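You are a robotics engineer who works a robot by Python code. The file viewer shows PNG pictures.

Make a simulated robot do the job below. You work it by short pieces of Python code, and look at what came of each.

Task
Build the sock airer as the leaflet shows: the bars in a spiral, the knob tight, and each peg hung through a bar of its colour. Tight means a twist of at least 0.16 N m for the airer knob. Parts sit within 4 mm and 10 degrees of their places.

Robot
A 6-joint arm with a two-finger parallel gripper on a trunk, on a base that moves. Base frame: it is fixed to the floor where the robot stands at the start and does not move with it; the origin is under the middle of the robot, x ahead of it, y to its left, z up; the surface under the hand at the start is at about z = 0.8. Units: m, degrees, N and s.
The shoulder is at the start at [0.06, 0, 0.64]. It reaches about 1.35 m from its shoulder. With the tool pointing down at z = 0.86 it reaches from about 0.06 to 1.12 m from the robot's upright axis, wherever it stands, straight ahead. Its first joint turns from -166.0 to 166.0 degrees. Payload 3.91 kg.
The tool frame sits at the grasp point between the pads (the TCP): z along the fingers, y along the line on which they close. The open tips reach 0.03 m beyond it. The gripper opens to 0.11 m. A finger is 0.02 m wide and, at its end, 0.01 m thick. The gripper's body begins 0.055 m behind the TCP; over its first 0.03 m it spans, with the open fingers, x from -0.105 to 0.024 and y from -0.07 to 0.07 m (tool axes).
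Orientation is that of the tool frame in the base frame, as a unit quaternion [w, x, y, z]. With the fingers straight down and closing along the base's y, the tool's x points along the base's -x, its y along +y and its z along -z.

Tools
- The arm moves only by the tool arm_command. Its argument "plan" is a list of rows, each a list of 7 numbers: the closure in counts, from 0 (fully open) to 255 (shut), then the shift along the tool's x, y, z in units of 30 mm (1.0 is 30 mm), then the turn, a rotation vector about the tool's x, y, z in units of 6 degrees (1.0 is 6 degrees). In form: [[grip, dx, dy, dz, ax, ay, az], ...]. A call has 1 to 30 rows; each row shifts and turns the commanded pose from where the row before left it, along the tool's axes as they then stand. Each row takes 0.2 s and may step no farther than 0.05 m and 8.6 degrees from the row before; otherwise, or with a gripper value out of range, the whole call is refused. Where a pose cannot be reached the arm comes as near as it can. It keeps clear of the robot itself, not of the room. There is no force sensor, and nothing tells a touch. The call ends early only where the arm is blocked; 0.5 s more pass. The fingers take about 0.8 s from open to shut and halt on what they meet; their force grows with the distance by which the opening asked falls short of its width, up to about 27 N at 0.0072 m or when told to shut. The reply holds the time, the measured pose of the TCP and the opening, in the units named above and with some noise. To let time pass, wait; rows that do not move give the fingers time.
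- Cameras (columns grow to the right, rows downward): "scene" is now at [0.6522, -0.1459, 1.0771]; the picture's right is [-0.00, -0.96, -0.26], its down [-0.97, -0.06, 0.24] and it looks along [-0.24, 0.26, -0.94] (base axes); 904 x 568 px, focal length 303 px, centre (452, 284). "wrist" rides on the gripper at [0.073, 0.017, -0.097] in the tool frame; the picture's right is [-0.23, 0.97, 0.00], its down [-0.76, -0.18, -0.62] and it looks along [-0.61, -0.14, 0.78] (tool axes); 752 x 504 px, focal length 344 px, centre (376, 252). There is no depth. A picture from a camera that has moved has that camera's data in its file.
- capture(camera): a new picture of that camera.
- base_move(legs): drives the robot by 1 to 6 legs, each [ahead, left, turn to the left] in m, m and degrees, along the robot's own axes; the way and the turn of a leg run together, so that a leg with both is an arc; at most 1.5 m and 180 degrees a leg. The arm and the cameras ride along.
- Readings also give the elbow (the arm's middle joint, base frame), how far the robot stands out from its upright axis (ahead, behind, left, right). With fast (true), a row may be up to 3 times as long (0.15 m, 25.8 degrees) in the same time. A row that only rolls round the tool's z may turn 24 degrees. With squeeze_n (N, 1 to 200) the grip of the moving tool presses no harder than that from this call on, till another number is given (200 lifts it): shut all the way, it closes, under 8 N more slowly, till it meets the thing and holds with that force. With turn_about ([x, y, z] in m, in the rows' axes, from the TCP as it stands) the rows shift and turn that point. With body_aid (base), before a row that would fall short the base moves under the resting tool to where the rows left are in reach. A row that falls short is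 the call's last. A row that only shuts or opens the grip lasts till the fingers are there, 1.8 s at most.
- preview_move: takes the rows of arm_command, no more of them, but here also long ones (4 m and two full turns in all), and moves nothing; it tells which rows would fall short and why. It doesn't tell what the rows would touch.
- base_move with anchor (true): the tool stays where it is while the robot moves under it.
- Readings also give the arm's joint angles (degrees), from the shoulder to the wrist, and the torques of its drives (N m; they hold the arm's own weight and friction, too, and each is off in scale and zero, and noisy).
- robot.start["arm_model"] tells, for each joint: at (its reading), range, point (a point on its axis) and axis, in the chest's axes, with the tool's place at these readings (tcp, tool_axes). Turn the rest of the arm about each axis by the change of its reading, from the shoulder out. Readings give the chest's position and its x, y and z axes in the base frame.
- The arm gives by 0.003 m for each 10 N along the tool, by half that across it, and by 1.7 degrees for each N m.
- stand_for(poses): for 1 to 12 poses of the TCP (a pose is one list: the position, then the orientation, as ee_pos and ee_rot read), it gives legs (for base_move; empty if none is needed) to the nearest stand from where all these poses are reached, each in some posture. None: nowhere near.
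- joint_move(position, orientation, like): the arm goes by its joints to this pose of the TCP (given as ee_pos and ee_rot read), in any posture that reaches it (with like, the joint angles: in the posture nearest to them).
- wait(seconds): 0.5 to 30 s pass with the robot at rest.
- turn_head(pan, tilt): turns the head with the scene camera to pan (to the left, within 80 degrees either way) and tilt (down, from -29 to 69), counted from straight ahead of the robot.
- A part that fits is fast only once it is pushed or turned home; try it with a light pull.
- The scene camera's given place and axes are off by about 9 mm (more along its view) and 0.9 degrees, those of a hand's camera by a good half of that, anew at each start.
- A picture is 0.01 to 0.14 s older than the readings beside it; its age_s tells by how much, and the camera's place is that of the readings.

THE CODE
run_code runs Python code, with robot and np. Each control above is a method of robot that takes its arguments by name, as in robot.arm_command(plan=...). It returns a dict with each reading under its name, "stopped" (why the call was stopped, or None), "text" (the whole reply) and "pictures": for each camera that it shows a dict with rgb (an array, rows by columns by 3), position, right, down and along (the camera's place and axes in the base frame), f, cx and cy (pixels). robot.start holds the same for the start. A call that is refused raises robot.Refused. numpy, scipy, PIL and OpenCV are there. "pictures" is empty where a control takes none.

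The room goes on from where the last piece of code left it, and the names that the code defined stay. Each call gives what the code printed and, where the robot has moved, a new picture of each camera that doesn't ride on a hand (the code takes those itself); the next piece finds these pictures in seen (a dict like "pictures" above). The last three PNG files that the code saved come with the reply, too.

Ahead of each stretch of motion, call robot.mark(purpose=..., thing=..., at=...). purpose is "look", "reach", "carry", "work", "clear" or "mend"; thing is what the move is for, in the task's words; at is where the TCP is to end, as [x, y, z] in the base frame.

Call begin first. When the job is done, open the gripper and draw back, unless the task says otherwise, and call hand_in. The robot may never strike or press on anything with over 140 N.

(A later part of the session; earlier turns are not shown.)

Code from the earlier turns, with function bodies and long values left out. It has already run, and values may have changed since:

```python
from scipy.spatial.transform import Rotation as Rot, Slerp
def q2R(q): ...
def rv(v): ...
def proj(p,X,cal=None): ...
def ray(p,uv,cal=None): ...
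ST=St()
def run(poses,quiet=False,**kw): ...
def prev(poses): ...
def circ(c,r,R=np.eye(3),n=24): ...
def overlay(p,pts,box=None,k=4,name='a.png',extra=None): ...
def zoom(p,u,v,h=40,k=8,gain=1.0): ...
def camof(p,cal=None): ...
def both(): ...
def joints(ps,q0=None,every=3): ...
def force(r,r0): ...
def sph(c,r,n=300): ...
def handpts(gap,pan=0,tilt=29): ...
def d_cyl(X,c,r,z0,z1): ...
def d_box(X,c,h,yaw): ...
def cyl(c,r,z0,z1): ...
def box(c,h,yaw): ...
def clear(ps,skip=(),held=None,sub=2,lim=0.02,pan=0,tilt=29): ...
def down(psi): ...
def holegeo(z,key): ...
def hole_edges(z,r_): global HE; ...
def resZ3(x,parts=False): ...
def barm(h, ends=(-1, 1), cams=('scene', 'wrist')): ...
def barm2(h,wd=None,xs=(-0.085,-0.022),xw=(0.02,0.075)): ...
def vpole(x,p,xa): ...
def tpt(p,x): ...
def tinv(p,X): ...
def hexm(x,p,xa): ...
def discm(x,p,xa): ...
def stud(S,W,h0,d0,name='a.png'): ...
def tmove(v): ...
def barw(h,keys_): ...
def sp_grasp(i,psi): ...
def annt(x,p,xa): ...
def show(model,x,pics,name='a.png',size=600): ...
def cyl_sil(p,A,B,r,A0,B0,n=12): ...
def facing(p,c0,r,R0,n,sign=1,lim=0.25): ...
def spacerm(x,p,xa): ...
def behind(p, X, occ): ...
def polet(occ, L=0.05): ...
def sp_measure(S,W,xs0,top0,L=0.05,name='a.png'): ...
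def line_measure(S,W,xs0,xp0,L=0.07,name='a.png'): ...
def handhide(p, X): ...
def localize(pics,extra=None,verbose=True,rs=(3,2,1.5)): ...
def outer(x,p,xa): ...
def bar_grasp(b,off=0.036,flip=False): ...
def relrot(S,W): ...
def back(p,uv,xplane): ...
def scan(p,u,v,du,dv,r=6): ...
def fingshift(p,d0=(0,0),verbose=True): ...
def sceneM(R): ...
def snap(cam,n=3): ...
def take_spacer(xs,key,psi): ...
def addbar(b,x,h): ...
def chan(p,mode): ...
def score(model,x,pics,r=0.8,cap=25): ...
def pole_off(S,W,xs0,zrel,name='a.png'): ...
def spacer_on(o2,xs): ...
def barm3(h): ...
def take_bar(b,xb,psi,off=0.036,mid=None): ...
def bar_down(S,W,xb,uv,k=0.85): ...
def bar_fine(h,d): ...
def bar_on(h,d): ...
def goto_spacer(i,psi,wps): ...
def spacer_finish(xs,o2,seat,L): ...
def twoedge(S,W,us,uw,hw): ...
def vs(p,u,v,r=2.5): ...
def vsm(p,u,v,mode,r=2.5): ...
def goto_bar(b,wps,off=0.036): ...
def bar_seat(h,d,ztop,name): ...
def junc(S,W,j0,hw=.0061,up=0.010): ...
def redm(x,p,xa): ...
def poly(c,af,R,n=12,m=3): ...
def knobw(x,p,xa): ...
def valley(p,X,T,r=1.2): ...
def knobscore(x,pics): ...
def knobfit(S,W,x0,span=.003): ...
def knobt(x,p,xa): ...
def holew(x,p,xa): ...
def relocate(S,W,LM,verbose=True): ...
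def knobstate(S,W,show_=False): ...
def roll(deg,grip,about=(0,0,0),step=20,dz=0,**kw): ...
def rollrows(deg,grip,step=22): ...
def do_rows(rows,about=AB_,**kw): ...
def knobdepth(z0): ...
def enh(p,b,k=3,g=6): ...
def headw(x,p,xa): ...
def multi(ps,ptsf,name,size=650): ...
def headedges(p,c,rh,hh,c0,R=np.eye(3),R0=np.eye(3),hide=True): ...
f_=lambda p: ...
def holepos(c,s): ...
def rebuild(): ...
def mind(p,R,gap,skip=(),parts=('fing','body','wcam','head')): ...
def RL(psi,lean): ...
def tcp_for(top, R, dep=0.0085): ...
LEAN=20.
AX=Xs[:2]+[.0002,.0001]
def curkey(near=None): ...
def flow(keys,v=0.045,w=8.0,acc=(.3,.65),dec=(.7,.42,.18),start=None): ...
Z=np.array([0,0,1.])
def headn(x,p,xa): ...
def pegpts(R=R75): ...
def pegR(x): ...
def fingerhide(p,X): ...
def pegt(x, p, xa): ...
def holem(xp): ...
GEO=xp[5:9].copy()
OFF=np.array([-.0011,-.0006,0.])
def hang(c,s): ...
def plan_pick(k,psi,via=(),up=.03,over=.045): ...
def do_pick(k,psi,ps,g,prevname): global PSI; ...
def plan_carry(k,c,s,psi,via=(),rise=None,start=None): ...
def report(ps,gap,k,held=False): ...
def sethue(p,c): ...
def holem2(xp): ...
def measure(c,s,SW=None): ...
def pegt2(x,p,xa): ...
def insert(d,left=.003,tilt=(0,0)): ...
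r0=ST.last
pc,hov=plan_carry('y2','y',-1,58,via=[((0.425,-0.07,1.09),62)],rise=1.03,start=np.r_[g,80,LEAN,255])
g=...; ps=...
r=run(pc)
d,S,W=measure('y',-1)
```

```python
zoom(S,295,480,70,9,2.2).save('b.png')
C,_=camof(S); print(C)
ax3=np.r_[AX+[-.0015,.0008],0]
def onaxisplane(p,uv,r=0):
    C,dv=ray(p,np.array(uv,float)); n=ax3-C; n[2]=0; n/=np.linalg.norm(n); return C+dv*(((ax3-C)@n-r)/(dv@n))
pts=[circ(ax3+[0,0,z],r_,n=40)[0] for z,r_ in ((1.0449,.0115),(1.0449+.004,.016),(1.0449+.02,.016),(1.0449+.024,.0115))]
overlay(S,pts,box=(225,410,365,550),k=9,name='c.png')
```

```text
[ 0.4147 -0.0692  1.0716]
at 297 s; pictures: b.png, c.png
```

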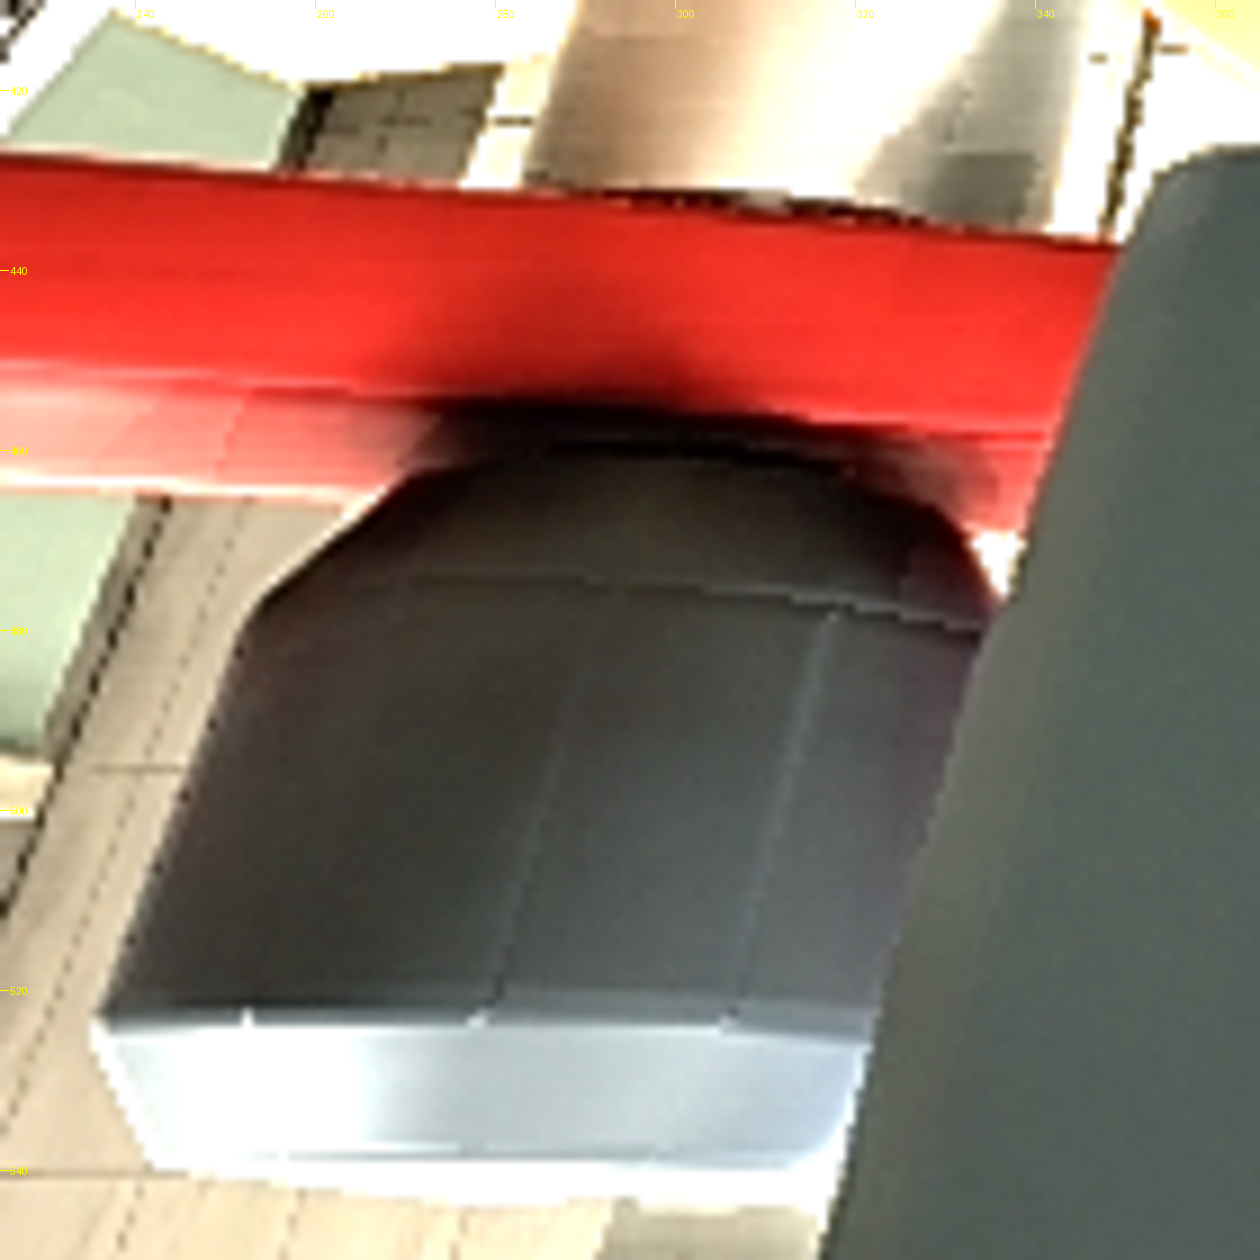

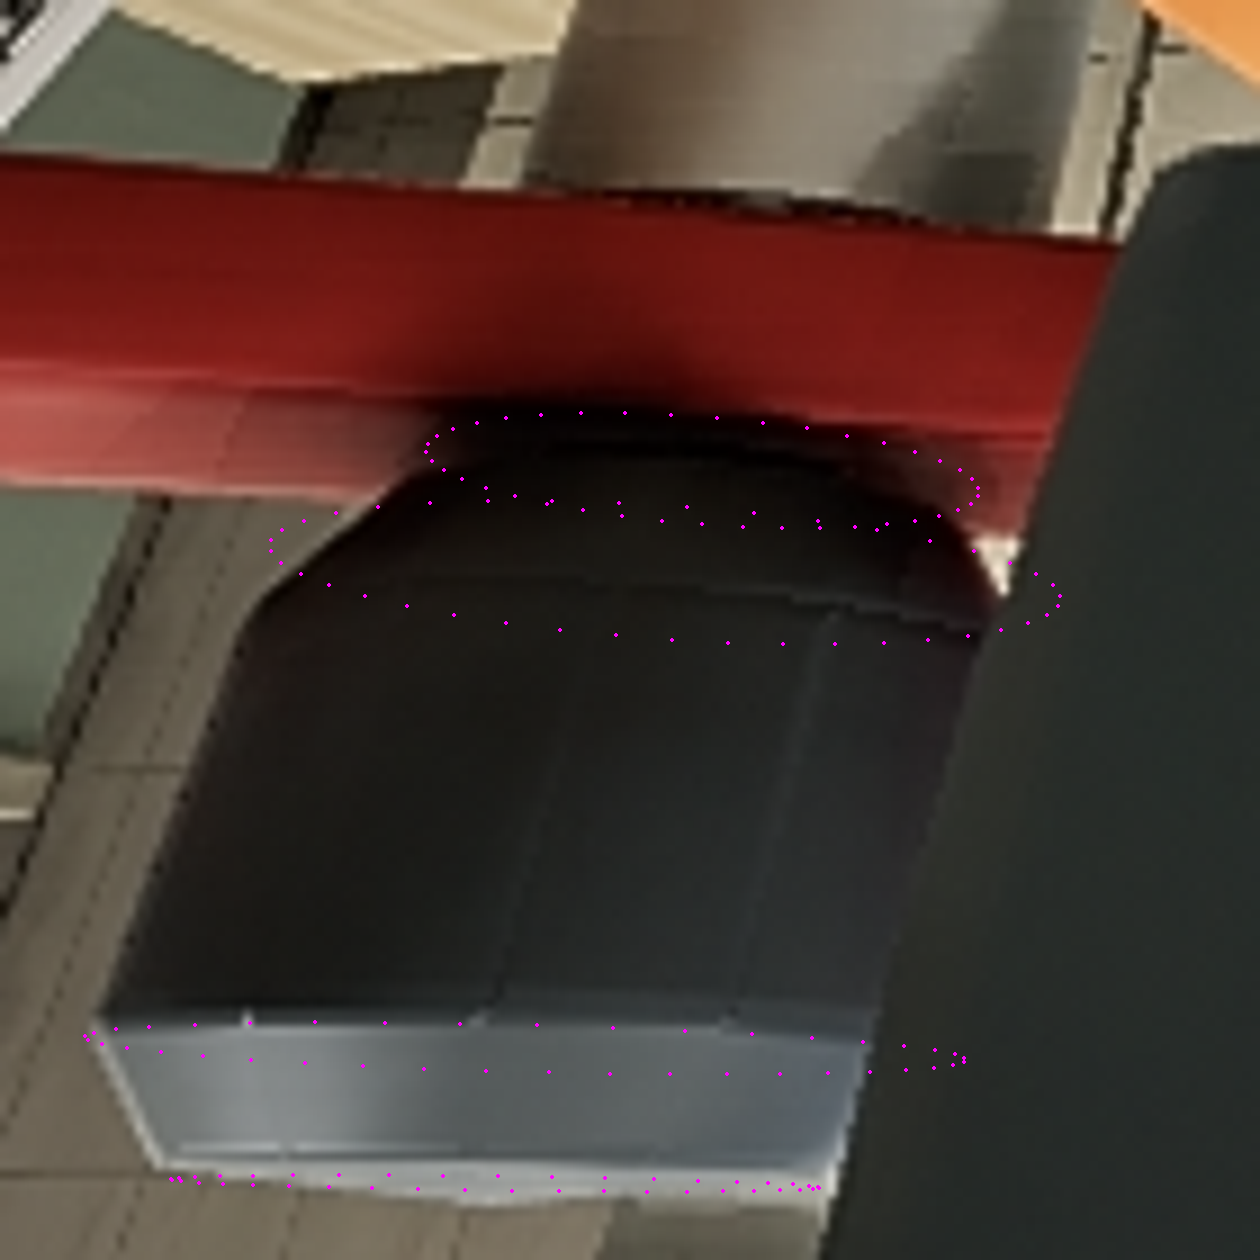

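```python
ps=insert(d,.0036,(.2,0.)); clear(ps,lim=.02); r0=ST.last; r=run(ps); force(r,r0); hang('y',-1)
ps,g=plan_pick('o1',75,via=[((0.445,-0.08,1.06),62),((0.49,-0.18,1.04),74)],up=.03,over=.045); report(ps,.03,'o1')
pc,hov=plan_carry('o1','o',-1,75,via=[((0.51,-0.10,1.125),75)],rise=1.10,start=np.r_[g,75,LEAN,255]); report(pc,.016,'o1',True); joints(ps+pc);
```

```text
clear 7 rows {('fing', 'bary'): (0.0021, 6)}
t 298.5 pos [ 0.4434 -0.0142  1.0061] err mm [-0.5  0.   1.1] err deg [-0.1   0.03  0.33] gap 0.0155 stop None
   q [12.0, -23.8, 0.0, 118.8, 19.2, 78.6, 106.9] tau [-0.4, 3.43, -0.46, -13.28, 0.55, -0.41, 0.1]
   push N [ 0.1  0.8 -0.2] dtau [-0.6   0.35 -0.01  0.09  0.06 -0.04]
clear 13 rows {('fing', 'bary'): (0.008, 0), ('fing', 'Hy-1'): (0.006, 0)}
min [ 12. -24.   0. 108.  19.  74.  69.] max [ 30.  -8.   0. 120.  20.  90. 108.] end [ 29.  -8.   0. 120.  20.  74.  69.] maxstep [5. 3. 0. 3. 1. 4. 8.]
0 (0.44 -0.01 1.015) wcam-knob 52 f6 | 1 (0.44 -0.01 1.038) body-knob 63 f24 | 2 (0.44 -0.05 1.054) wcam-knob 92 f37 | 3 (0.45 -0.09 1.056) wcam-knob 104 f34 | 4 (0.46 -0.12 1.051) wcam-knob 115 f51 | 5 (0.48 -0.16 1.040) wcam-knob 127 f74 | 6 (0.49 -0.17 1.009) wcam-barr 111 f81 | 7 (0.50 -0.17 0.971) wcam-baro 77 f46 | 8 (0.50 -0.17 0.933) wcam-baro 46 f24 | 9 (0.50 -0.17 0.907) wcam-baro 32 f24 | 10 (0.50 -0.17 0.892) wcam-baro 27 f26 | 11 (0.50 -0.17 0.883) head-Pr4 26 f26 | 12 (0.50 -0.17 0.879) head-Pr4 22 f26 | 13 (0.50 -0.17 0.879) head-Pr4 22 f26 | 
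clear 12 rows {('held', 'baro'): (0.0138, 11)}
0 (0.50 -0.17 0.888) wcam-baro 27 f26 h26 | 1 (0.50 -0.17 0.911) wcam-baro 34 f23 h23 | 2 (0.50 -0.17 0.948) wcam-baro 57 f29 h26 | 3 (0.50 -0.17 0.985) wcam-baro 88 f55 h29 | 4 (0.50 -0.17 1.022) wcam-barr 113 f77 h50 | 5 (0.50 -0.16 1.060) wcam-barr 140 f79 h77 | 6 (0.50 -0.15 1.095) wcam-knob 160 f89 h68 | 7 (0.51 -0.12 1.116) body-barr 160 f90 h52 | 8 (0.51 -0.09 1.125) body-knob 144 f76 h44 | 9 (0.52 -0.07 1.113) body-knob 124 f55 h32 | 10 (0.52 -0.07 1.100) body-knob 112 f47 h19 | 11 (0.52 -0.07 1.094) body-knob 108 f43 h13 | 
min [ 12. -24.   0.  98.  19.  74.  69.] max [ 30.  -8.   0. 120.  20.  96. 108.] end [ 17. -13.   0. 102.  20.  92.  88.] maxstep [5. 3. 0. 4. 1. 4. 8.]
at 298 s; pictures: scene
```

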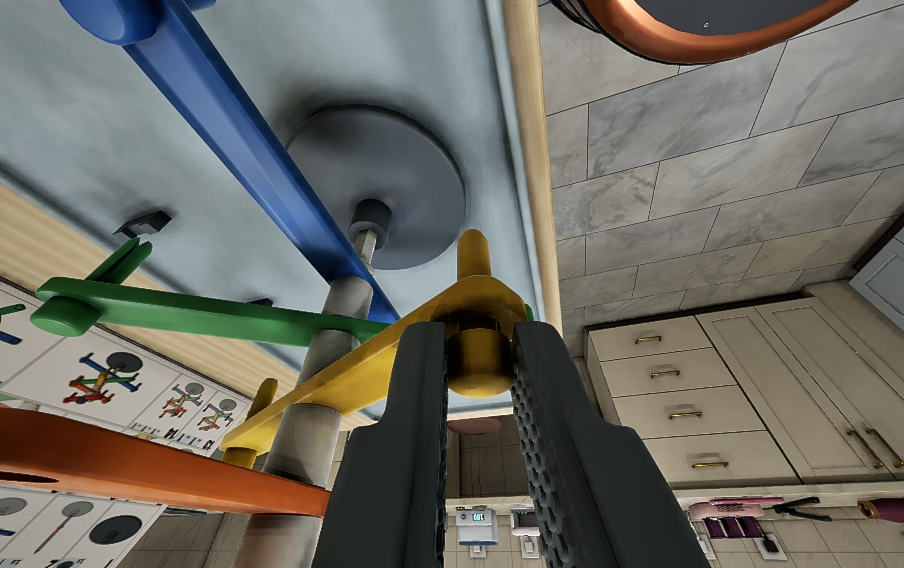

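```python
do_pick('o1',75,ps,g,'yellow')
Sp,Wp=both()
robot.mark(purpose='carry',thing='orange peg',at=(hov-.053*Z).round(4).tolist()); r=run(pc); PSI=75.
d,S,W=measure('o',-1)
```

```text
t 302.5 pos [ 0.5012 -0.1675  0.8784] err mm [-1.  -0.8 -0.8] err deg [ 0.21 -0.05  0.14] gap 0.0155 stop None
   q [29.2, -8.7, 0.0, 120.4, 20.3, 74.3, 69.1] tau [-0.5, -6.5, 0.04, -13.49, 0.62, 0.02, 0.16]
t 305.4 pos [ 0.5139 -0.0674  1.0943] err mm [-2.   0.1 -0. ] err deg [0.14 0.04 0.15] gap 0.0155 stop None
   q [17.3, -13.3, 0.0, 101.7, 20.2, 92.2, 88.2] tau [-0.26, -4.71, 0.08, -13.52, 0.56, -0.09, 0.14]
  x [0.00357, -0.00018, 0.02107, -0.47622, -0.00042] 
  sd [8e-05, 0.0001, 6e-05, 0.14175, 0.11541] 
  n,mad [(57, 0.22), (19, 0.23)]
  x [0.5152, -0.05743, 1.00693, 0.00601] 
  sd [3e-05, 9e-05, 0.00013, 2e-05] 
  n,mad [(36, 0.07), (11, 0.19)]
hole-model mm [-2.5  0.6 -0.4] d mm [ -1.62  -0.35 -12.99] axis deg [-0.4 -0. ]
at 305 s; pictures: scene, a.png, w.png
```

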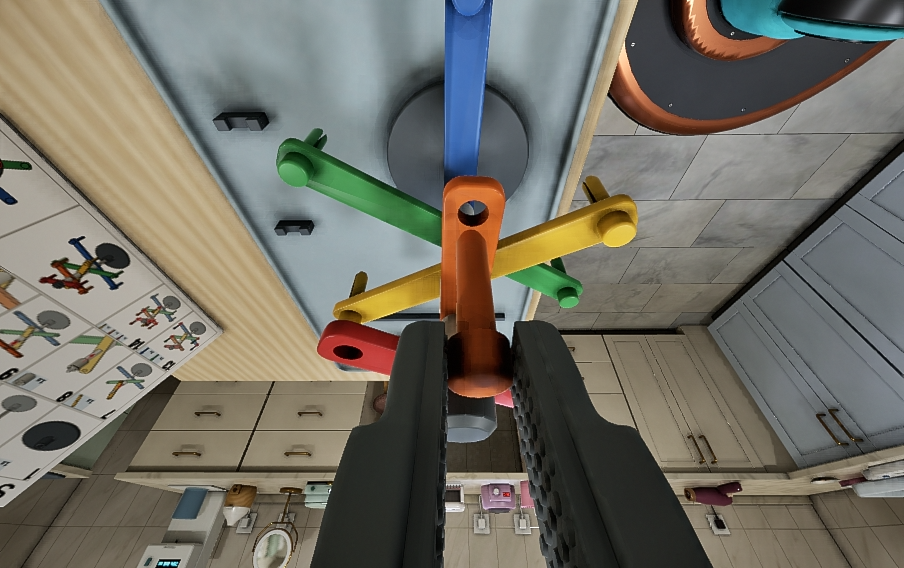

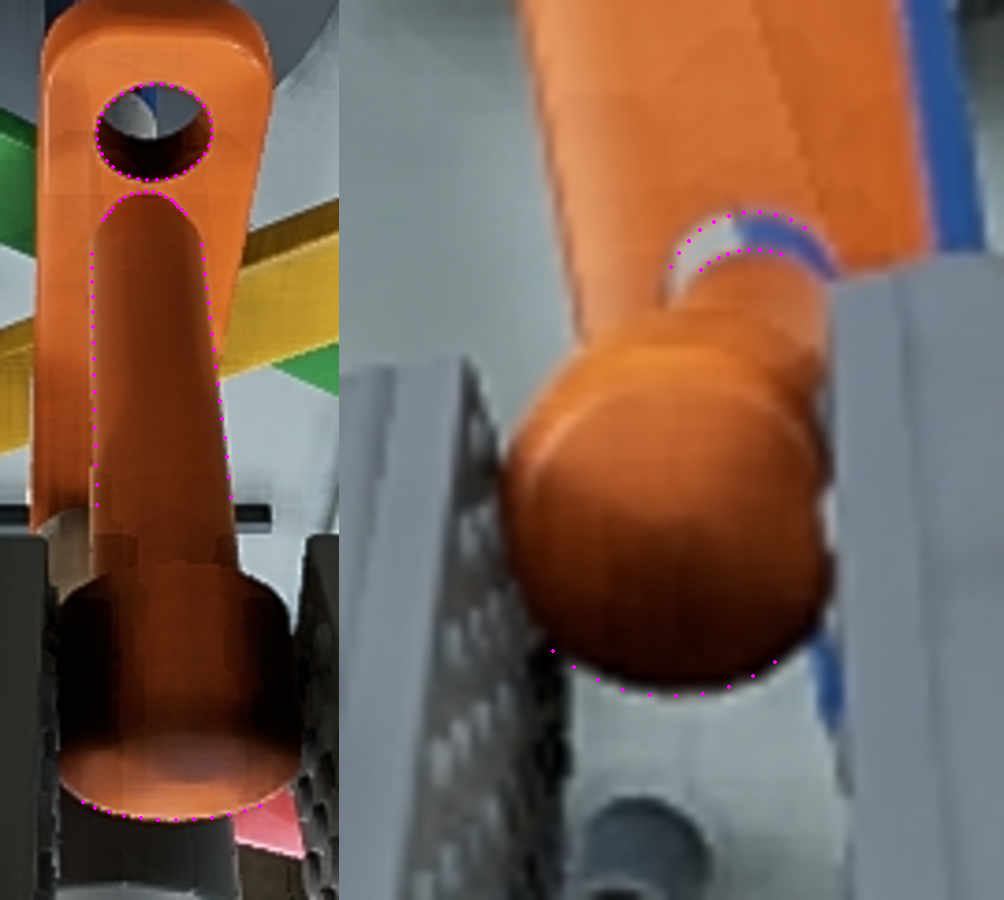

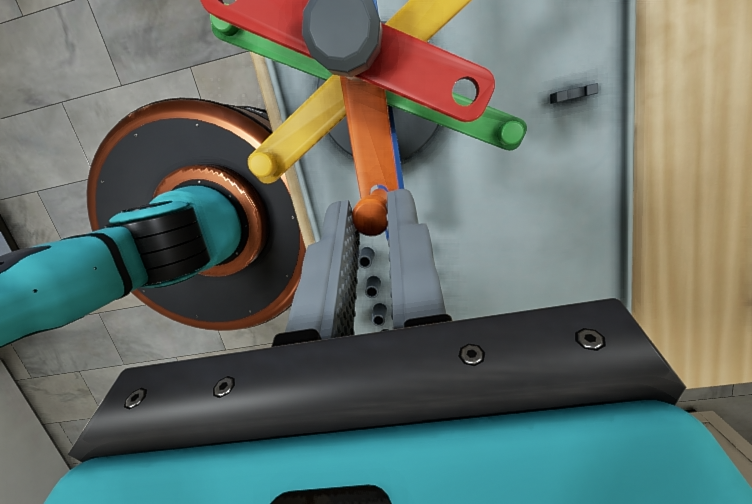

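```python
ps=insert(d,.0033,(-.4,0.)); clear(ps,lim=.025); r0=ST.last; r=run(ps); force(r,r0); AX=AX+[-.0007,-.0004]; rebuild(); hang('o',-1)
ps,g=plan_pick('o3',85,via=[((0.495,-0.2,1.085),82)],up=.03,over=.06); report(ps,.03,'o3')
pc,hov=plan_carry('o3','o',1,185,via=[((0.52,-0.12,1.17),120),((0.575,0.07,1.18),178)],rise=1.05,start=np.r_[g,85,LEAN,255]); report(pc,.016,'o3',True); joints(ps+pc);
R_=RL(185,LEAN); print(mind(hov-.054*Z,R_,.03,skip=('baro',)))
```

```text
clear 7 rows {('fing', 'baro'): (0.0019, 6)}
t 307.1 pos [ 0.5153 -0.0682  1.0397] err mm [ 0.9 -0.4 -1.1] err deg [0.14 0.04 0.15] gap 0.0155 stop None
   q [17.4, -13.7, 0.0, 107.7, 20.1, 87.0, 86.2] tau [-0.23, -3.69, -0.07, -13.43, 0.5, -0.12, 0.09]
   push N [ 0.4 -0.2 -0.7] dtau [ 0.03  1.02  0.09 -0.06 -0.03 -0.05]
clear 13 rows {('fing', 'baro'): (0.0074, 0), ('fing', 'Ho-1'): (0.0065, 0), ('fing', 'Pr4'): (0.0161, 12)}
min [ 17. -14.   0. 101.  17.  79.  53.] max [ 37.  -5.   0. 117.  20.  96.  87.] end [ 37.  -5.   0. 117.  17.  79.  53.] maxstep [5. 1. 0. 3. 1. 4. 6.]
0 (0.51 -0.07 1.051) body-barr 75 f6 | 1 (0.51 -0.07 1.074) body-knob 94 f25 | 2 (0.51 -0.11 1.083) body-barr 122 f45 | 3 (0.50 -0.15 1.084) body-Ho-1 145 f73 | 4 (0.50 -0.18 1.073) body-Ho-1 161 f102 | 5 (0.49 -0.21 1.047) wcam-Ho-1 155 f123 | 6 (0.49 -0.23 1.011) wcam-Ho-1 138 f118 | 7 (0.48 -0.24 0.973) wcam-Ho-1 124 f84 | 8 (0.48 -0.24 0.934) head-Pr4 93 f46 | 9 (0.48 -0.24 0.908) head-Sb5 73 f27 | 10 (0.48 -0.24 0.892) head-Sb5 58 f21 | 11 (0.48 -0.24 0.883) head-Sb5 50 f17 | 12 (0.48 -0.24 0.879) head-Sb5 46 f16 | 13 (0.48 -0.24 0.879) head-Sb5 46 f16 | 
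clear 21 rows {('fing', 'Pr4'): (0.0173, 0), ('held', 'baro'): (0.0138, 20)}
0 (0.48 -0.24 0.889) head-Sb5 55 f19 h23 | 1 (0.48 -0.24 0.913) head-Pr4 77 f29 h26 | 2 (0.48 -0.24 0.952) head-Pr4 108 f63 h32 | 3 (0.48 -0.24 0.991) wcam-Ho-1 137 f100 h62 | 4 (0.49 -0.24 1.029) wcam-Ho-1 157 f137 h101 | 5 (0.49 -0.22 1.064) wcam-Ho-1 173 f131 h118 | 6 (0.50 -0.20 1.095) body-barr 180 f119 h112 | 7 (0.51 -0.17 1.121) body-barr 174 f110 h93 | 8 (0.51 -0.14 1.141) body-barr 172 f108 h78 | 9 (0.52 -0.12 1.155) body-knob 168 f107 h71 | 10 (0.53 -0.09 1.164) head-barr 156 f93 h72 | 11 (0.54 -0.06 1.171) head-barr 148 f84 h57 | 12 (0.54 -0.04 1.174) head-barr 143 f77 h40 | 13 (0.55 -0.01 1.176) head-barr 141 f76 h34 | 14 (0.56 0.01 1.176) head-barr 141 f75 h34 | 15 (0.57 0.04 1.173) head-barr 141 f74 h33 | 16 (0.57 0.06 1.167) head-knob 145 f72 h42 | 17 (0.57 0.08 1.139) body-knob 129 f57 h50 | 18 (0.57 0.09 1.114) body-knob 106 f43 h33 | 19 (0.57 0.09 1.100) body-knob 93 f39 h19 | 20 (0.57 0.09 1.094) body-knob 88 f39 h13 | 
min [ -9. -14.   0.  81.   1.  79.   4.] max [ 37.   0.   0. 117.  20. 119.  87.] end [ -9.  -0.   0.  89.   1. 111.   4.] maxstep [5. 1. 0. 4. 2. 4. 6.]
(np.float64(0.03072934805773149), 'fing', 'knob')
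at 307 s; pictures: scene
```

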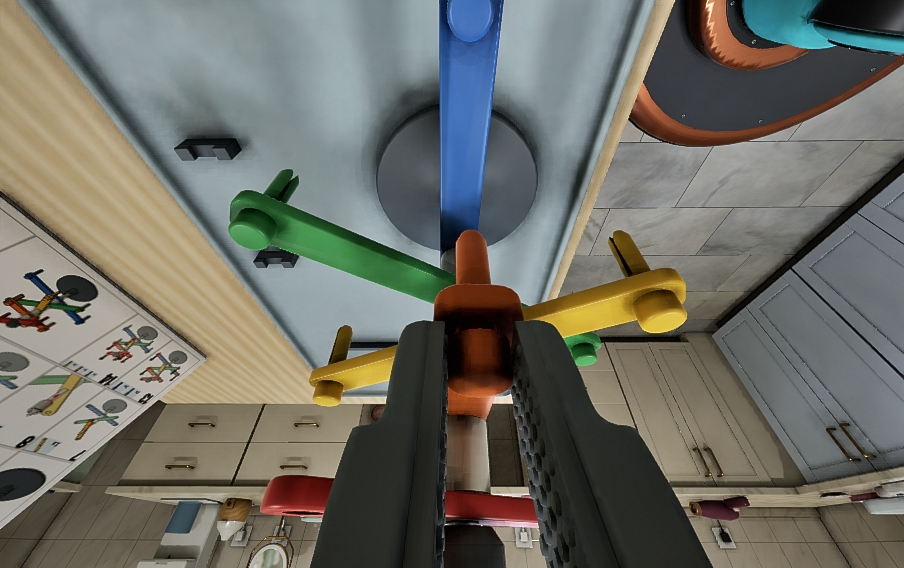

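```python
do_pick('o3',85,ps,g,'orange')
Sp,Wp=both()
robot.mark(purpose='carry',thing='orange peg',at=(hov-.053*Z).round(4).tolist()); r=run(pc); PSI=185.
d,S,W=measure('o',1)
```

```text
t 311.4 pos [ 0.4821 -0.2439  0.8791] err mm [-1.2  0.4 -0.1] err deg [-0.11  0.21  0.1 ] gap 0.0155 stop None
   q [37.1, -5.0, 0.0, 116.9, 17.1, 79.5, 53.0] tau [0.26, -9.49, -0.2, -12.97, 0.44, 0.19, 0.06]
t 314.5 pos [ 0.5368 -0.0622  1.1702] err mm [ -36.  -150.6   75.9] err deg [  0.03  -0.47 -47.49] gap 0.0155 stop None
   q [11.9, -4.4, 0.0, 85.5, 11.1, 115.3, 33.9] tau [-0.62, -9.17, 0.56, -12.99, 0.47, 0.17, 0.17]
  x [0.00328, -0.00014, 0.02079, -0.80398, 0.21074] 
  sd [8e-05, 0.0001, 6e-05, 0.14173, 0.11208] 
  n,mad [(60, 0.23), (19, 0.18)]
  x [0.56377, 0.08717, 1.00957, 0.00578] 
  sd [9e-05, 9e-05, 0.00015, 4e-05] 
  n,mad [(36, 0.25), (36, 0.2)]
hole-model mm [2.  0.1 2.3] d mm [ 33.65 142.08 -86.32] axis deg [-0.8 -0.6]
at 315 s; pictures: scene, a.png, w.png
```

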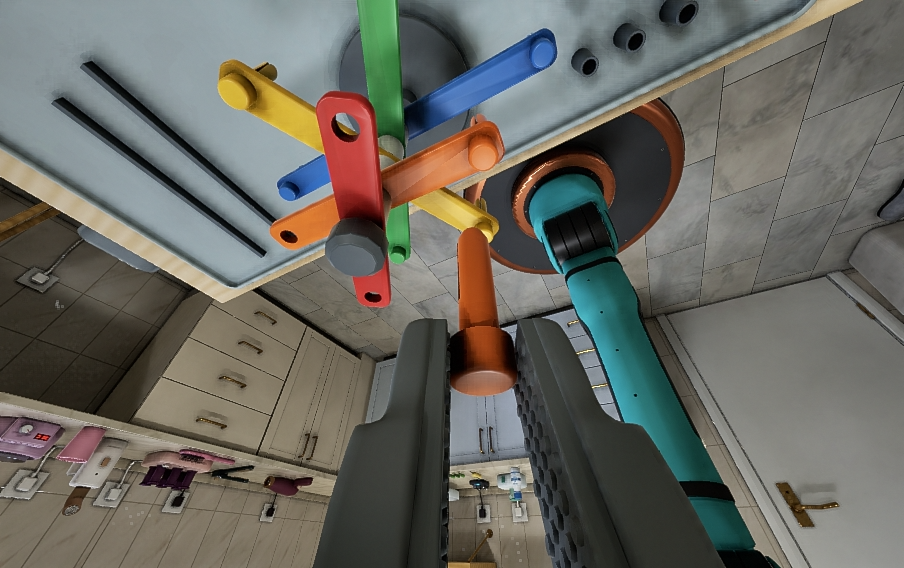

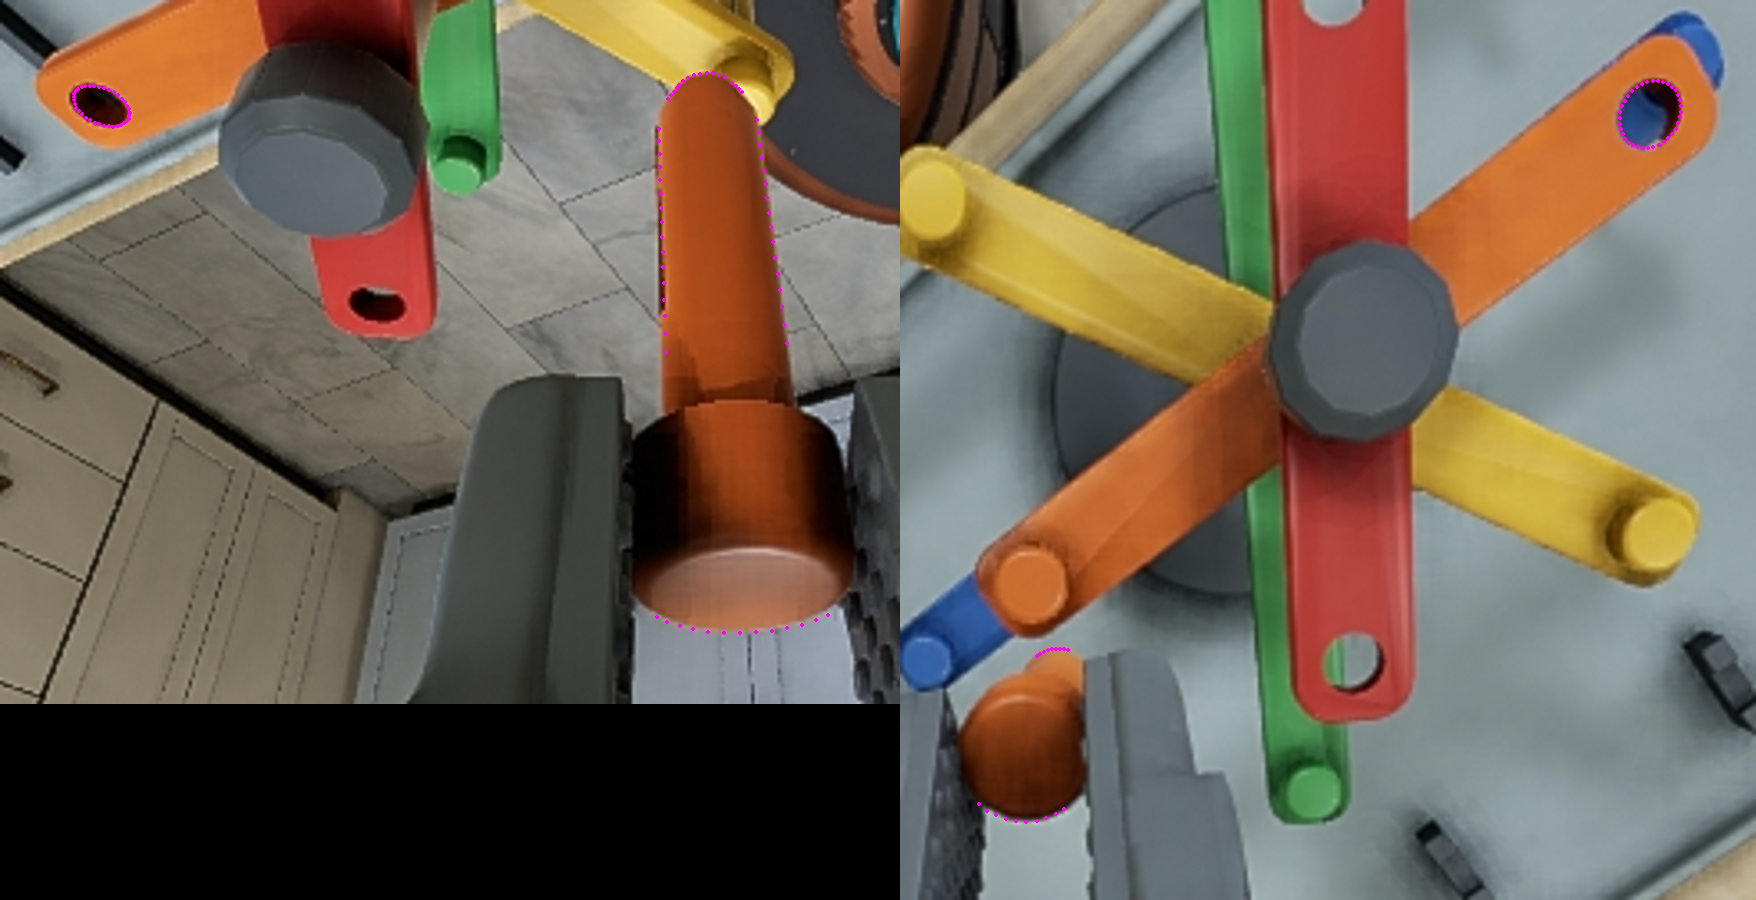

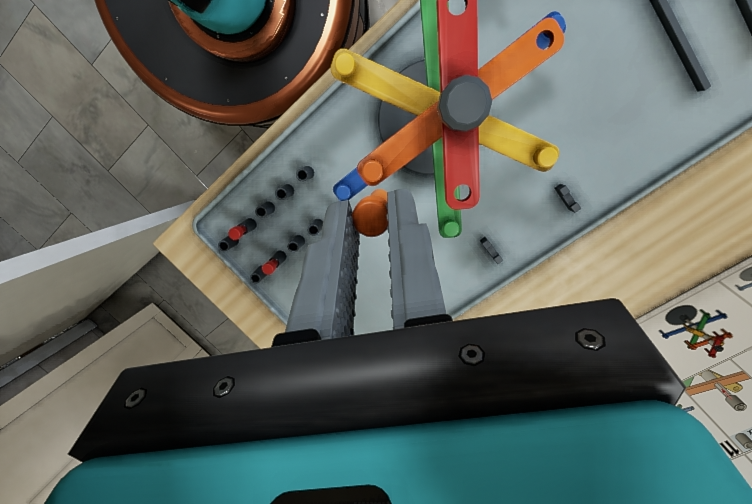

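```python
print(r['text']); print({k:v for k,v in r.items() if k not in ('text','pictures')})
print([ (j['range']) for j in robot.start['arm_model']['joints']] if 'joints' in robot.start['arm_model'] else robot.start['arm_model'])
for i in (10,11,12): print(i,pc[i][0].round(4),np.degrees(Rot.from_matrix(q2R(r['ee_rot'])@pc[i][1].T).as_rotvec()).round(2))
```

```text
time_s: 314.5
ee_pos: [0.5368, -0.0622, 1.1702]
ee_rot: [-0.158, 0.357, 0.919, 0.063]
finger_gap: 0.0155
joint angles: [11.9, -4.4, 0.0, 85.5, 11.1, 115.3, 33.9]
joint torques: [-0.62, -9.17, 0.56, -12.99, 0.47, 0.17, 0.17]
elbow: [0.0579, 0.0006, 1.2348]
out of reach, approached as far as the arm can: row 13 (row 13: joint 5 at its end (1 is at the shoulder); short by 0.027 m and 8.0 degrees)
joints allow a turn about the tool's z of: [100.0, -160.0]
robot x, y, heading: [0.0012, 0.0036, -0.1]
stands out: [0.658, 0.305, 0.305, 0.305]
chest position: [0.0623, 0.0003, 0.6401]
chest axes: [[1.0, 0.0, -0.0025], [0.0, 1.0, 0.0003], [0.0025, -0.0003, 1.0]]
head pan, tilt: [0.0, 29.0]
{'stopped': None, 'time_s': 314.5, 'ee_pos': [0.5368, -0.0622, 1.1702], 'ee_rot': [-0.158, 0.357, 0.919, 0.063], 'finger_gap': 0.0155, 'joint angles': [11.9, -4.4, 0.0, 85.5, 11.1, 115.3, 33.9], 'joint torques': [-0.62, -9.17, 0.56, -12.99, 0.47, 0.17, 0.17], 'elbow': [0.0579, 0.0006, 1.2348], 'out of reach, approached as far as the arm can': 'row 13 (row 13: joint 5 at its end (1 is at the shoulder); short by 0.027 m and 8.0 degrees)', "joints allow a turn about the tool's z of": [100.0, -160.0], 'robot x, y, heading': [0.0012, 0.0036, -0.1], 'stands out': [0.658, 0.305, 0.305, 0.305], 'chest position': [0.0623, 0.0003, 0.6401], 'chest axes': [[1.0, 0.0, -0.0025], [0.0, 1.0, 0.0003], [0.0025, -0.0003, 1.0]], 'head pan, tilt': [0.0,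 29.0]}
{'at': [18.92, -5.9, 0.0, 98.45, 0.01, 87.35, -18.92], 'range': [[-164.0, 164.0], [-84.0, 118.0], [0.0, 0.0], [2.0, 147.0], [-164.0, 164.0], [-115.0, 115.0], [-172.0, 172.0]], 'point': [[-0.0012, 0.0003, -0.1493], [-0.0016, 0.0003, 0.0007], [-0.0193, 0.0063, 0.1775], [-0.0171, 0.0055, 0.595], [0.1502, -0.0519, 0.6339], [0.5019, -0.1724, 0.6182], [0.5022, -0.1725, 0.5482]], 'axis': [[0.0024, -0.0005, -1.0], [0.3242, 0.946, 0.0003], [0.0, 0.0, 0.0], [0.3242, 0.946, 0.0003], [0.9452, -0.3239, -0.0421], [0.3242, 0.946, 0.0004], [0.0041, -0.0009, -1.0]], 'slides': [False, False, False, False, False, False, False], 'tcp': [0.5027, -0.1726, 0.4132], 'tool_axes': [[-1.0, -0.0001, -0.0041], [-0.0001, 1.0, -0.0009], [0.0041, -0.0009, -1.0]]}
10 [ 0.5288 -0.0893  1.1642] [-0.19 -0.42  7.96]
11 [ 0.5364 -0.0632  1.1705] [-0.16 -0.43  0.11]
12 [ 0.5439 -0.0373  1.1741] [-0.13 -0.44 -7.73]
at 315 s; pictures: none, as the robot has not moved
```

```python
ST.p=pc[11][0].copy(); ST.R=rv(np.array([-.1,-.3,0.]))@pc[11][1]; PSI=137.5; print(curkey(PSI))
R_=RL(168,LEAN); hov=tcp_for(holepos('o',1)+(GEO[0]+.012)*Z,R_,.009)-OFF*.7
pc=flow([((0.552,-0.01,1.175),145,15,255),((0.572,0.08,1.175),160,14,255),(hov+.035*Z,168,LEAN,255),(hov,168,LEAN,255)],v=.04,acc=(.35,.7),dec=(.65,.35,.15))
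report(pc,.016,'o3',True); joints(pc); prev(pc); print(mind(hov-.054*Z,R_,.03,skip=('baro',)))
```

```text
[  0.5364  -0.0632   1.1705 137.3973  19.7114 255.    ]
0 (0.54 -0.05 1.171) head-barr 147 f80 h48 | 1 (0.55 -0.03 1.173) head-barr 146 f75 h34 | 2 (0.56 0.01 1.175) head-barr 146 f75 h32 | 3 (0.56 0.04 1.175) head-knob 145 f75 h36 | 4 (0.57 0.08 1.166) head-knob 138 f74 h51 | 5 (0.57 0.08 1.136) head-knob 118 f55 h53 | 6 (0.57 0.09 1.112) body-knob 98 f44 h31 | 7 (0.57 0.09 1.100) body-knob 86 f41 h19 | 8 (0.57 0.09 1.094) body-knob 81 f39 h13 | 
min [ -7.  -4.   0.  83.   7. 110.  20.] max [ 12.  -1.   0.  90.  11. 115.  34.] end [ -7.  -1.   0.  90.   7. 110.  20.] maxstep [5. 1. 0. 3. 1. 1. 5.]
every row is in reach
(np.float64(0.025752516487837357), 'fing', 'barr')
at 315 s; pictures: scene
```

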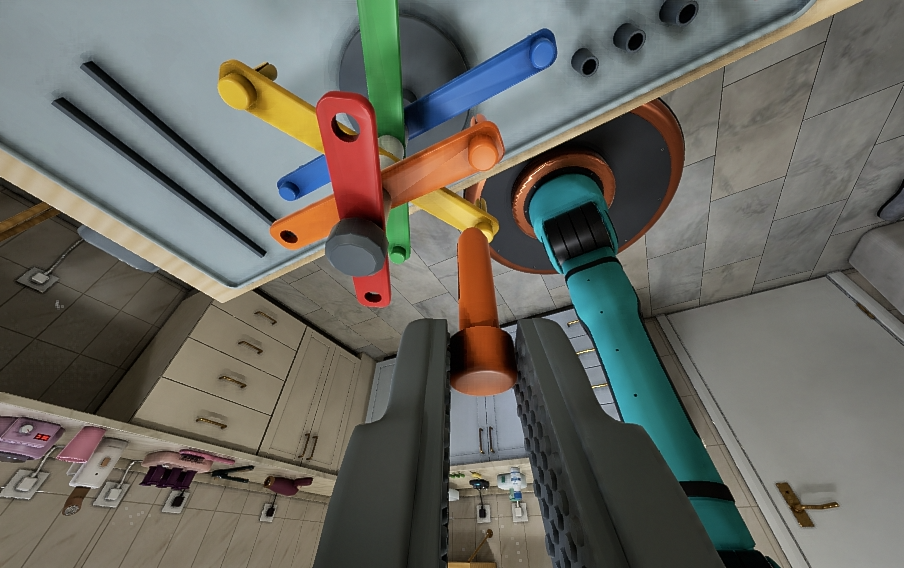

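```python
robot.mark(purpose='carry',thing='orange peg',at=(hov-.053*Z).round(4).tolist()); r=run(pc); PSI=168.
print('out of reach' in r['text'])
d,S,W=measure('o',1)
```

```text
t 317.0 pos [0.5723 0.0878 1.0933] err mm [-0.3  2.4 -1. ] err deg [-0.07 -0.54 -0.01] gap 0.0155 stop None
   q [-7.2, -1.2, 0.0, 90.3, 6.7, 109.2, 20.4] tau [-0.38, -12.95, 0.07, -13.01, 0.25, 0.14, 0.17]
False
  x [0.00332, -0.00023, 0.02087, -0.97217, 0.17374] 
  sd [9e-05, 0.00012, 6e-05, 0.15463, 0.1173] 
  n,mad [(56, 0.29), (18, 0.27)]
  x [0.56298, 0.08841, 1.00799, 0.00603] 
  sd [9e-05, 4e-05, 0.00014, 3e-05] 
  n,mad [(30, 0.14), (11, 0.22)]
hole-model mm [1.2 1.3 0.7] d mm [  0.04  -2.16 -10.92] axis deg [-0.6 -0.9]
at 317 s; pictures: scene, a.png, w.png
```

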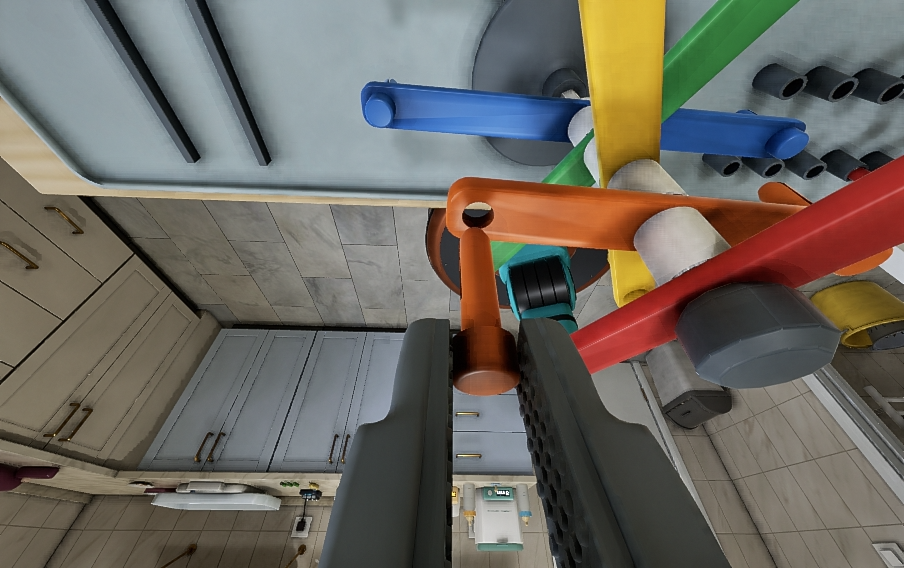

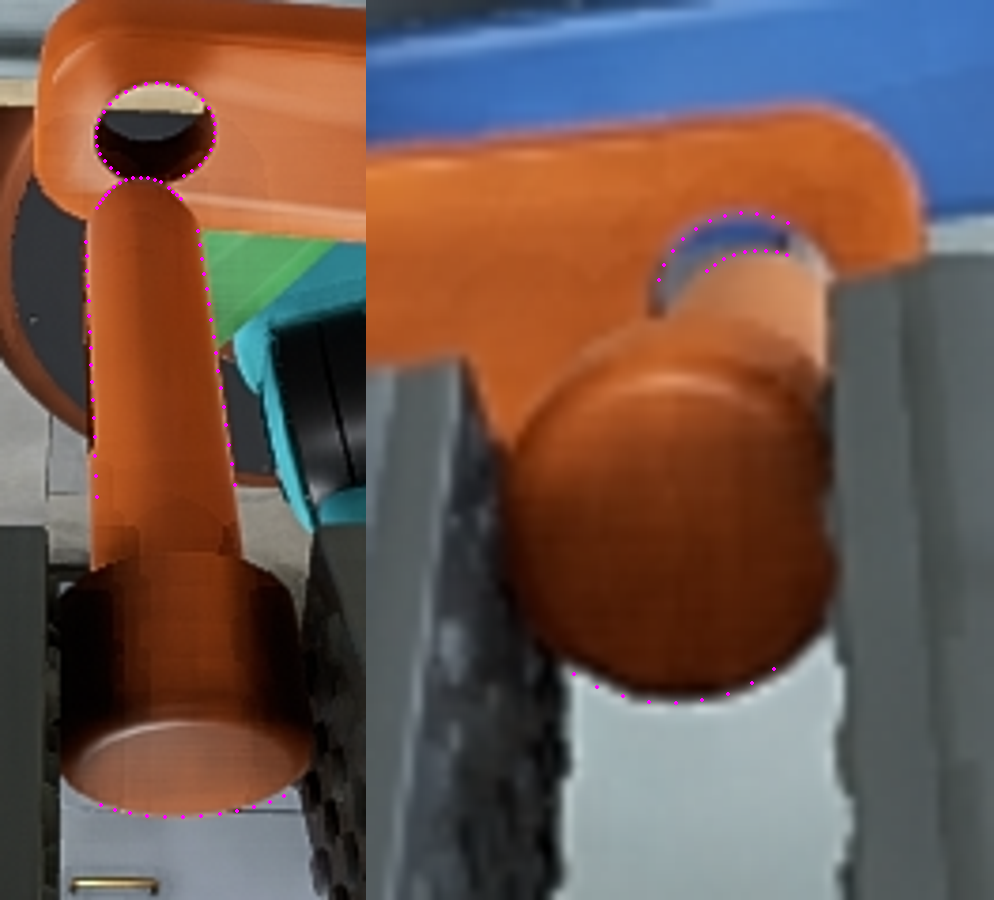

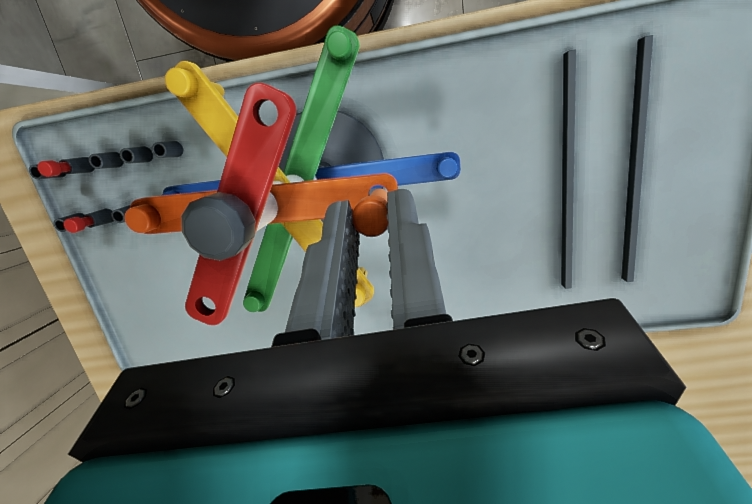

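```python
ps=insert(d,.0036,(-.6,-.7)); clear(ps,lim=.025); r0=ST.last; r=run(ps); force(r,r0); hang('o',1)
ps,g=plan_pick('r4',88,via=[((0.63,0.04,1.105),155),((0.61,-0.12,1.11),125),((0.485,-0.27,1.04),92)],up=.03,over=.05); report(ps,.03,'r4')
pc,hov=plan_carry('r4','r',-1,112,via=[((0.55,-0.12,1.17),104)],rise=1.06,start=np.r_[g,88,LEAN,255]); report(pc,.016,'r4',True); joints(ps+pc); prev(ps)
print(mind(hov-.054*Z,RL(112,LEAN),.03,skip=('barr',)))
```

```text
clear 7 rows {('fing', 'baro'): (0.0043, 6)}
t 318.8 pos [0.5718 0.0853 1.042 ] err mm [-1.1  1.8 -1.2] err deg [-0.06 -0.42 -0.  ] gap 0.0155 stop None
   q [-6.9, -1.4, 0.0, 95.9, 6.4, 103.9, 19.5] tau [-0.8, -13.21, 1.02, -13.8, 0.14, 0.32, 0.1]
   push N [-0.2 -0.3  1.3] dtau [-0.42 -0.26 -0.79 -0.11  0.18 -0.07]
clear 20 rows {('fing', 'baro'): (0.009, 0), ('fing', 'Ho1'): (0.0054, 0)}
min [-7. -5.  0. 85.  6. 81. 19.] max [ 41.   3.   0. 115.  16. 110.  50.] end [ 41.  -3.   0. 115.  16.  81.  47.] maxstep [4. 2. 0. 4. 1. 4. 4.]
0 (0.57 0.08 1.053) body-knob 42 f7 | 1 (0.57 0.08 1.076) body-knob 64 f25 | 2 (0.60 0.06 1.094) body-knob 88 f28 | 3 (0.62 0.03 1.102) body-knob 103 f35 | 4 (0.62 -0.00 1.106) body-knob 114 f33 | 5 (0.62 -0.04 1.108) body-barr 124 f39 | 6 (0.61 -0.08 1.107) body-barr 130 f47 | 7 (0.60 -0.11 1.102) body-barr 134 f58 | 8 (0.58 -0.15 1.094) body-barr 140 f77 | 9 (0.56 -0.18 1.083) body-barr 149 f103 | 10 (0.54 -0.20 1.070) wcam-barr 162 f116 | 11 (0.52 -0.23 1.055) wcam-Ho-1 170 f136 | 12 (0.50 -0.26 1.035) wcam-Ho-1 172 f151 | 13 (0.48 -0.27 1.007) wcam-Ho-1 170 f120 | 14 (0.48 -0.28 0.969) head-Sb5 144 f85 | 15 (0.47 -0.28 0.931) head-Sb5 110 f53 | 16 (0.47 -0.28 0.907) head-Sb5 90 f36 | 17 (0.47 -0.28 0.891) head-Sb5 78 f30 | 18 (0.47 -0.28 0.883) head-Sb5 73 f25 | 19 (0.47 -0.28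 0.879) head-Sb5 70 f23 | 20 (0.47 -0.28 0.879) head-Sb5 70 f23 | 
clear 16 rows {('held', 'barr'): (0.0138, 15)}
0 (0.47 -0.28 0.888) head-Sb5 76 f28 h26 | 1 (0.47 -0.28 0.911) head-Sb5 93 f44 h26 | 2 (0.47 -0.28 0.948) head-Sb5 125 f69 h45 | 3 (0.47 -0.28 0.985) head-Sb5 159 f101 h72 | 4 (0.48 -0.28 1.021) wcam-Ho-1 183 f135 h101 | 5 (0.48 -0.26 1.054) wcam-Ho-1 193 f167 h133 | 6 (0.49 -0.24 1.082) wcam-Ho-1 199 f157 h145 | 7 (0.50 -0.22 1.105) wcam-barr 202 f141 h130 | 8 (0.52 -0.19 1.124) body-barr 192 f128 h108 | 9 (0.53 -0.16 1.142) body-barr 186 f120 h90 | 10 (0.55 -0.13 1.156) body-barr 185 f107 h81 | 11 (0.56 -0.09 1.165) body-knob 180 f99 h62 | 12 (0.57 -0.06 1.161) head-barr 159 f82 h44 | 13 (0.58 -0.04 1.148) head-barr 140 f63 h31 | 14 (0.58 -0.04 1.136) head-barr 129 f51 h19 | 15 (0.58 -0.04 1.130) head-barr 124 f47 h13 | 
min [-7. -6.  0. 85.  6. 81. 19.] max [ 41.   3.   0. 115.  18. 110.  61.] end [ 11.  -3.   0.  88.  17. 105.  60.] maxstep [4. 2. 0. 4. 1. 4. 4.]
every row is in reach
(np.float64(0.028285424948908608), 'fing', 'knob')
at 319 s; pictures: scene
```

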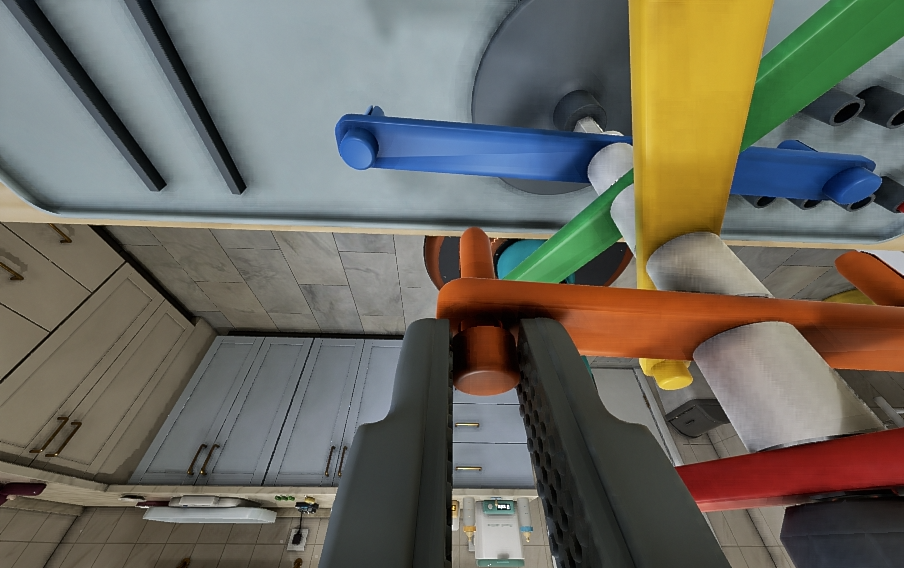

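```python
S,W=both(); print(camof(S)[0]); zoom(S,840,500,64,10,2.5).save('a.png')
for z in (1.043,1.044,1.045,1.046): print(z,proj(S,np.r_[AX+[.001,.001],z]))
```

```text
[0.6317 0.08   1.0536]
1.043 [855.447  489.2037]
1.044 [859.7741 495.0696]
1.045 [864.1955 501.0636]
1.046 [868.7145 507.1897]
at 319 s; pictures: a.png
```

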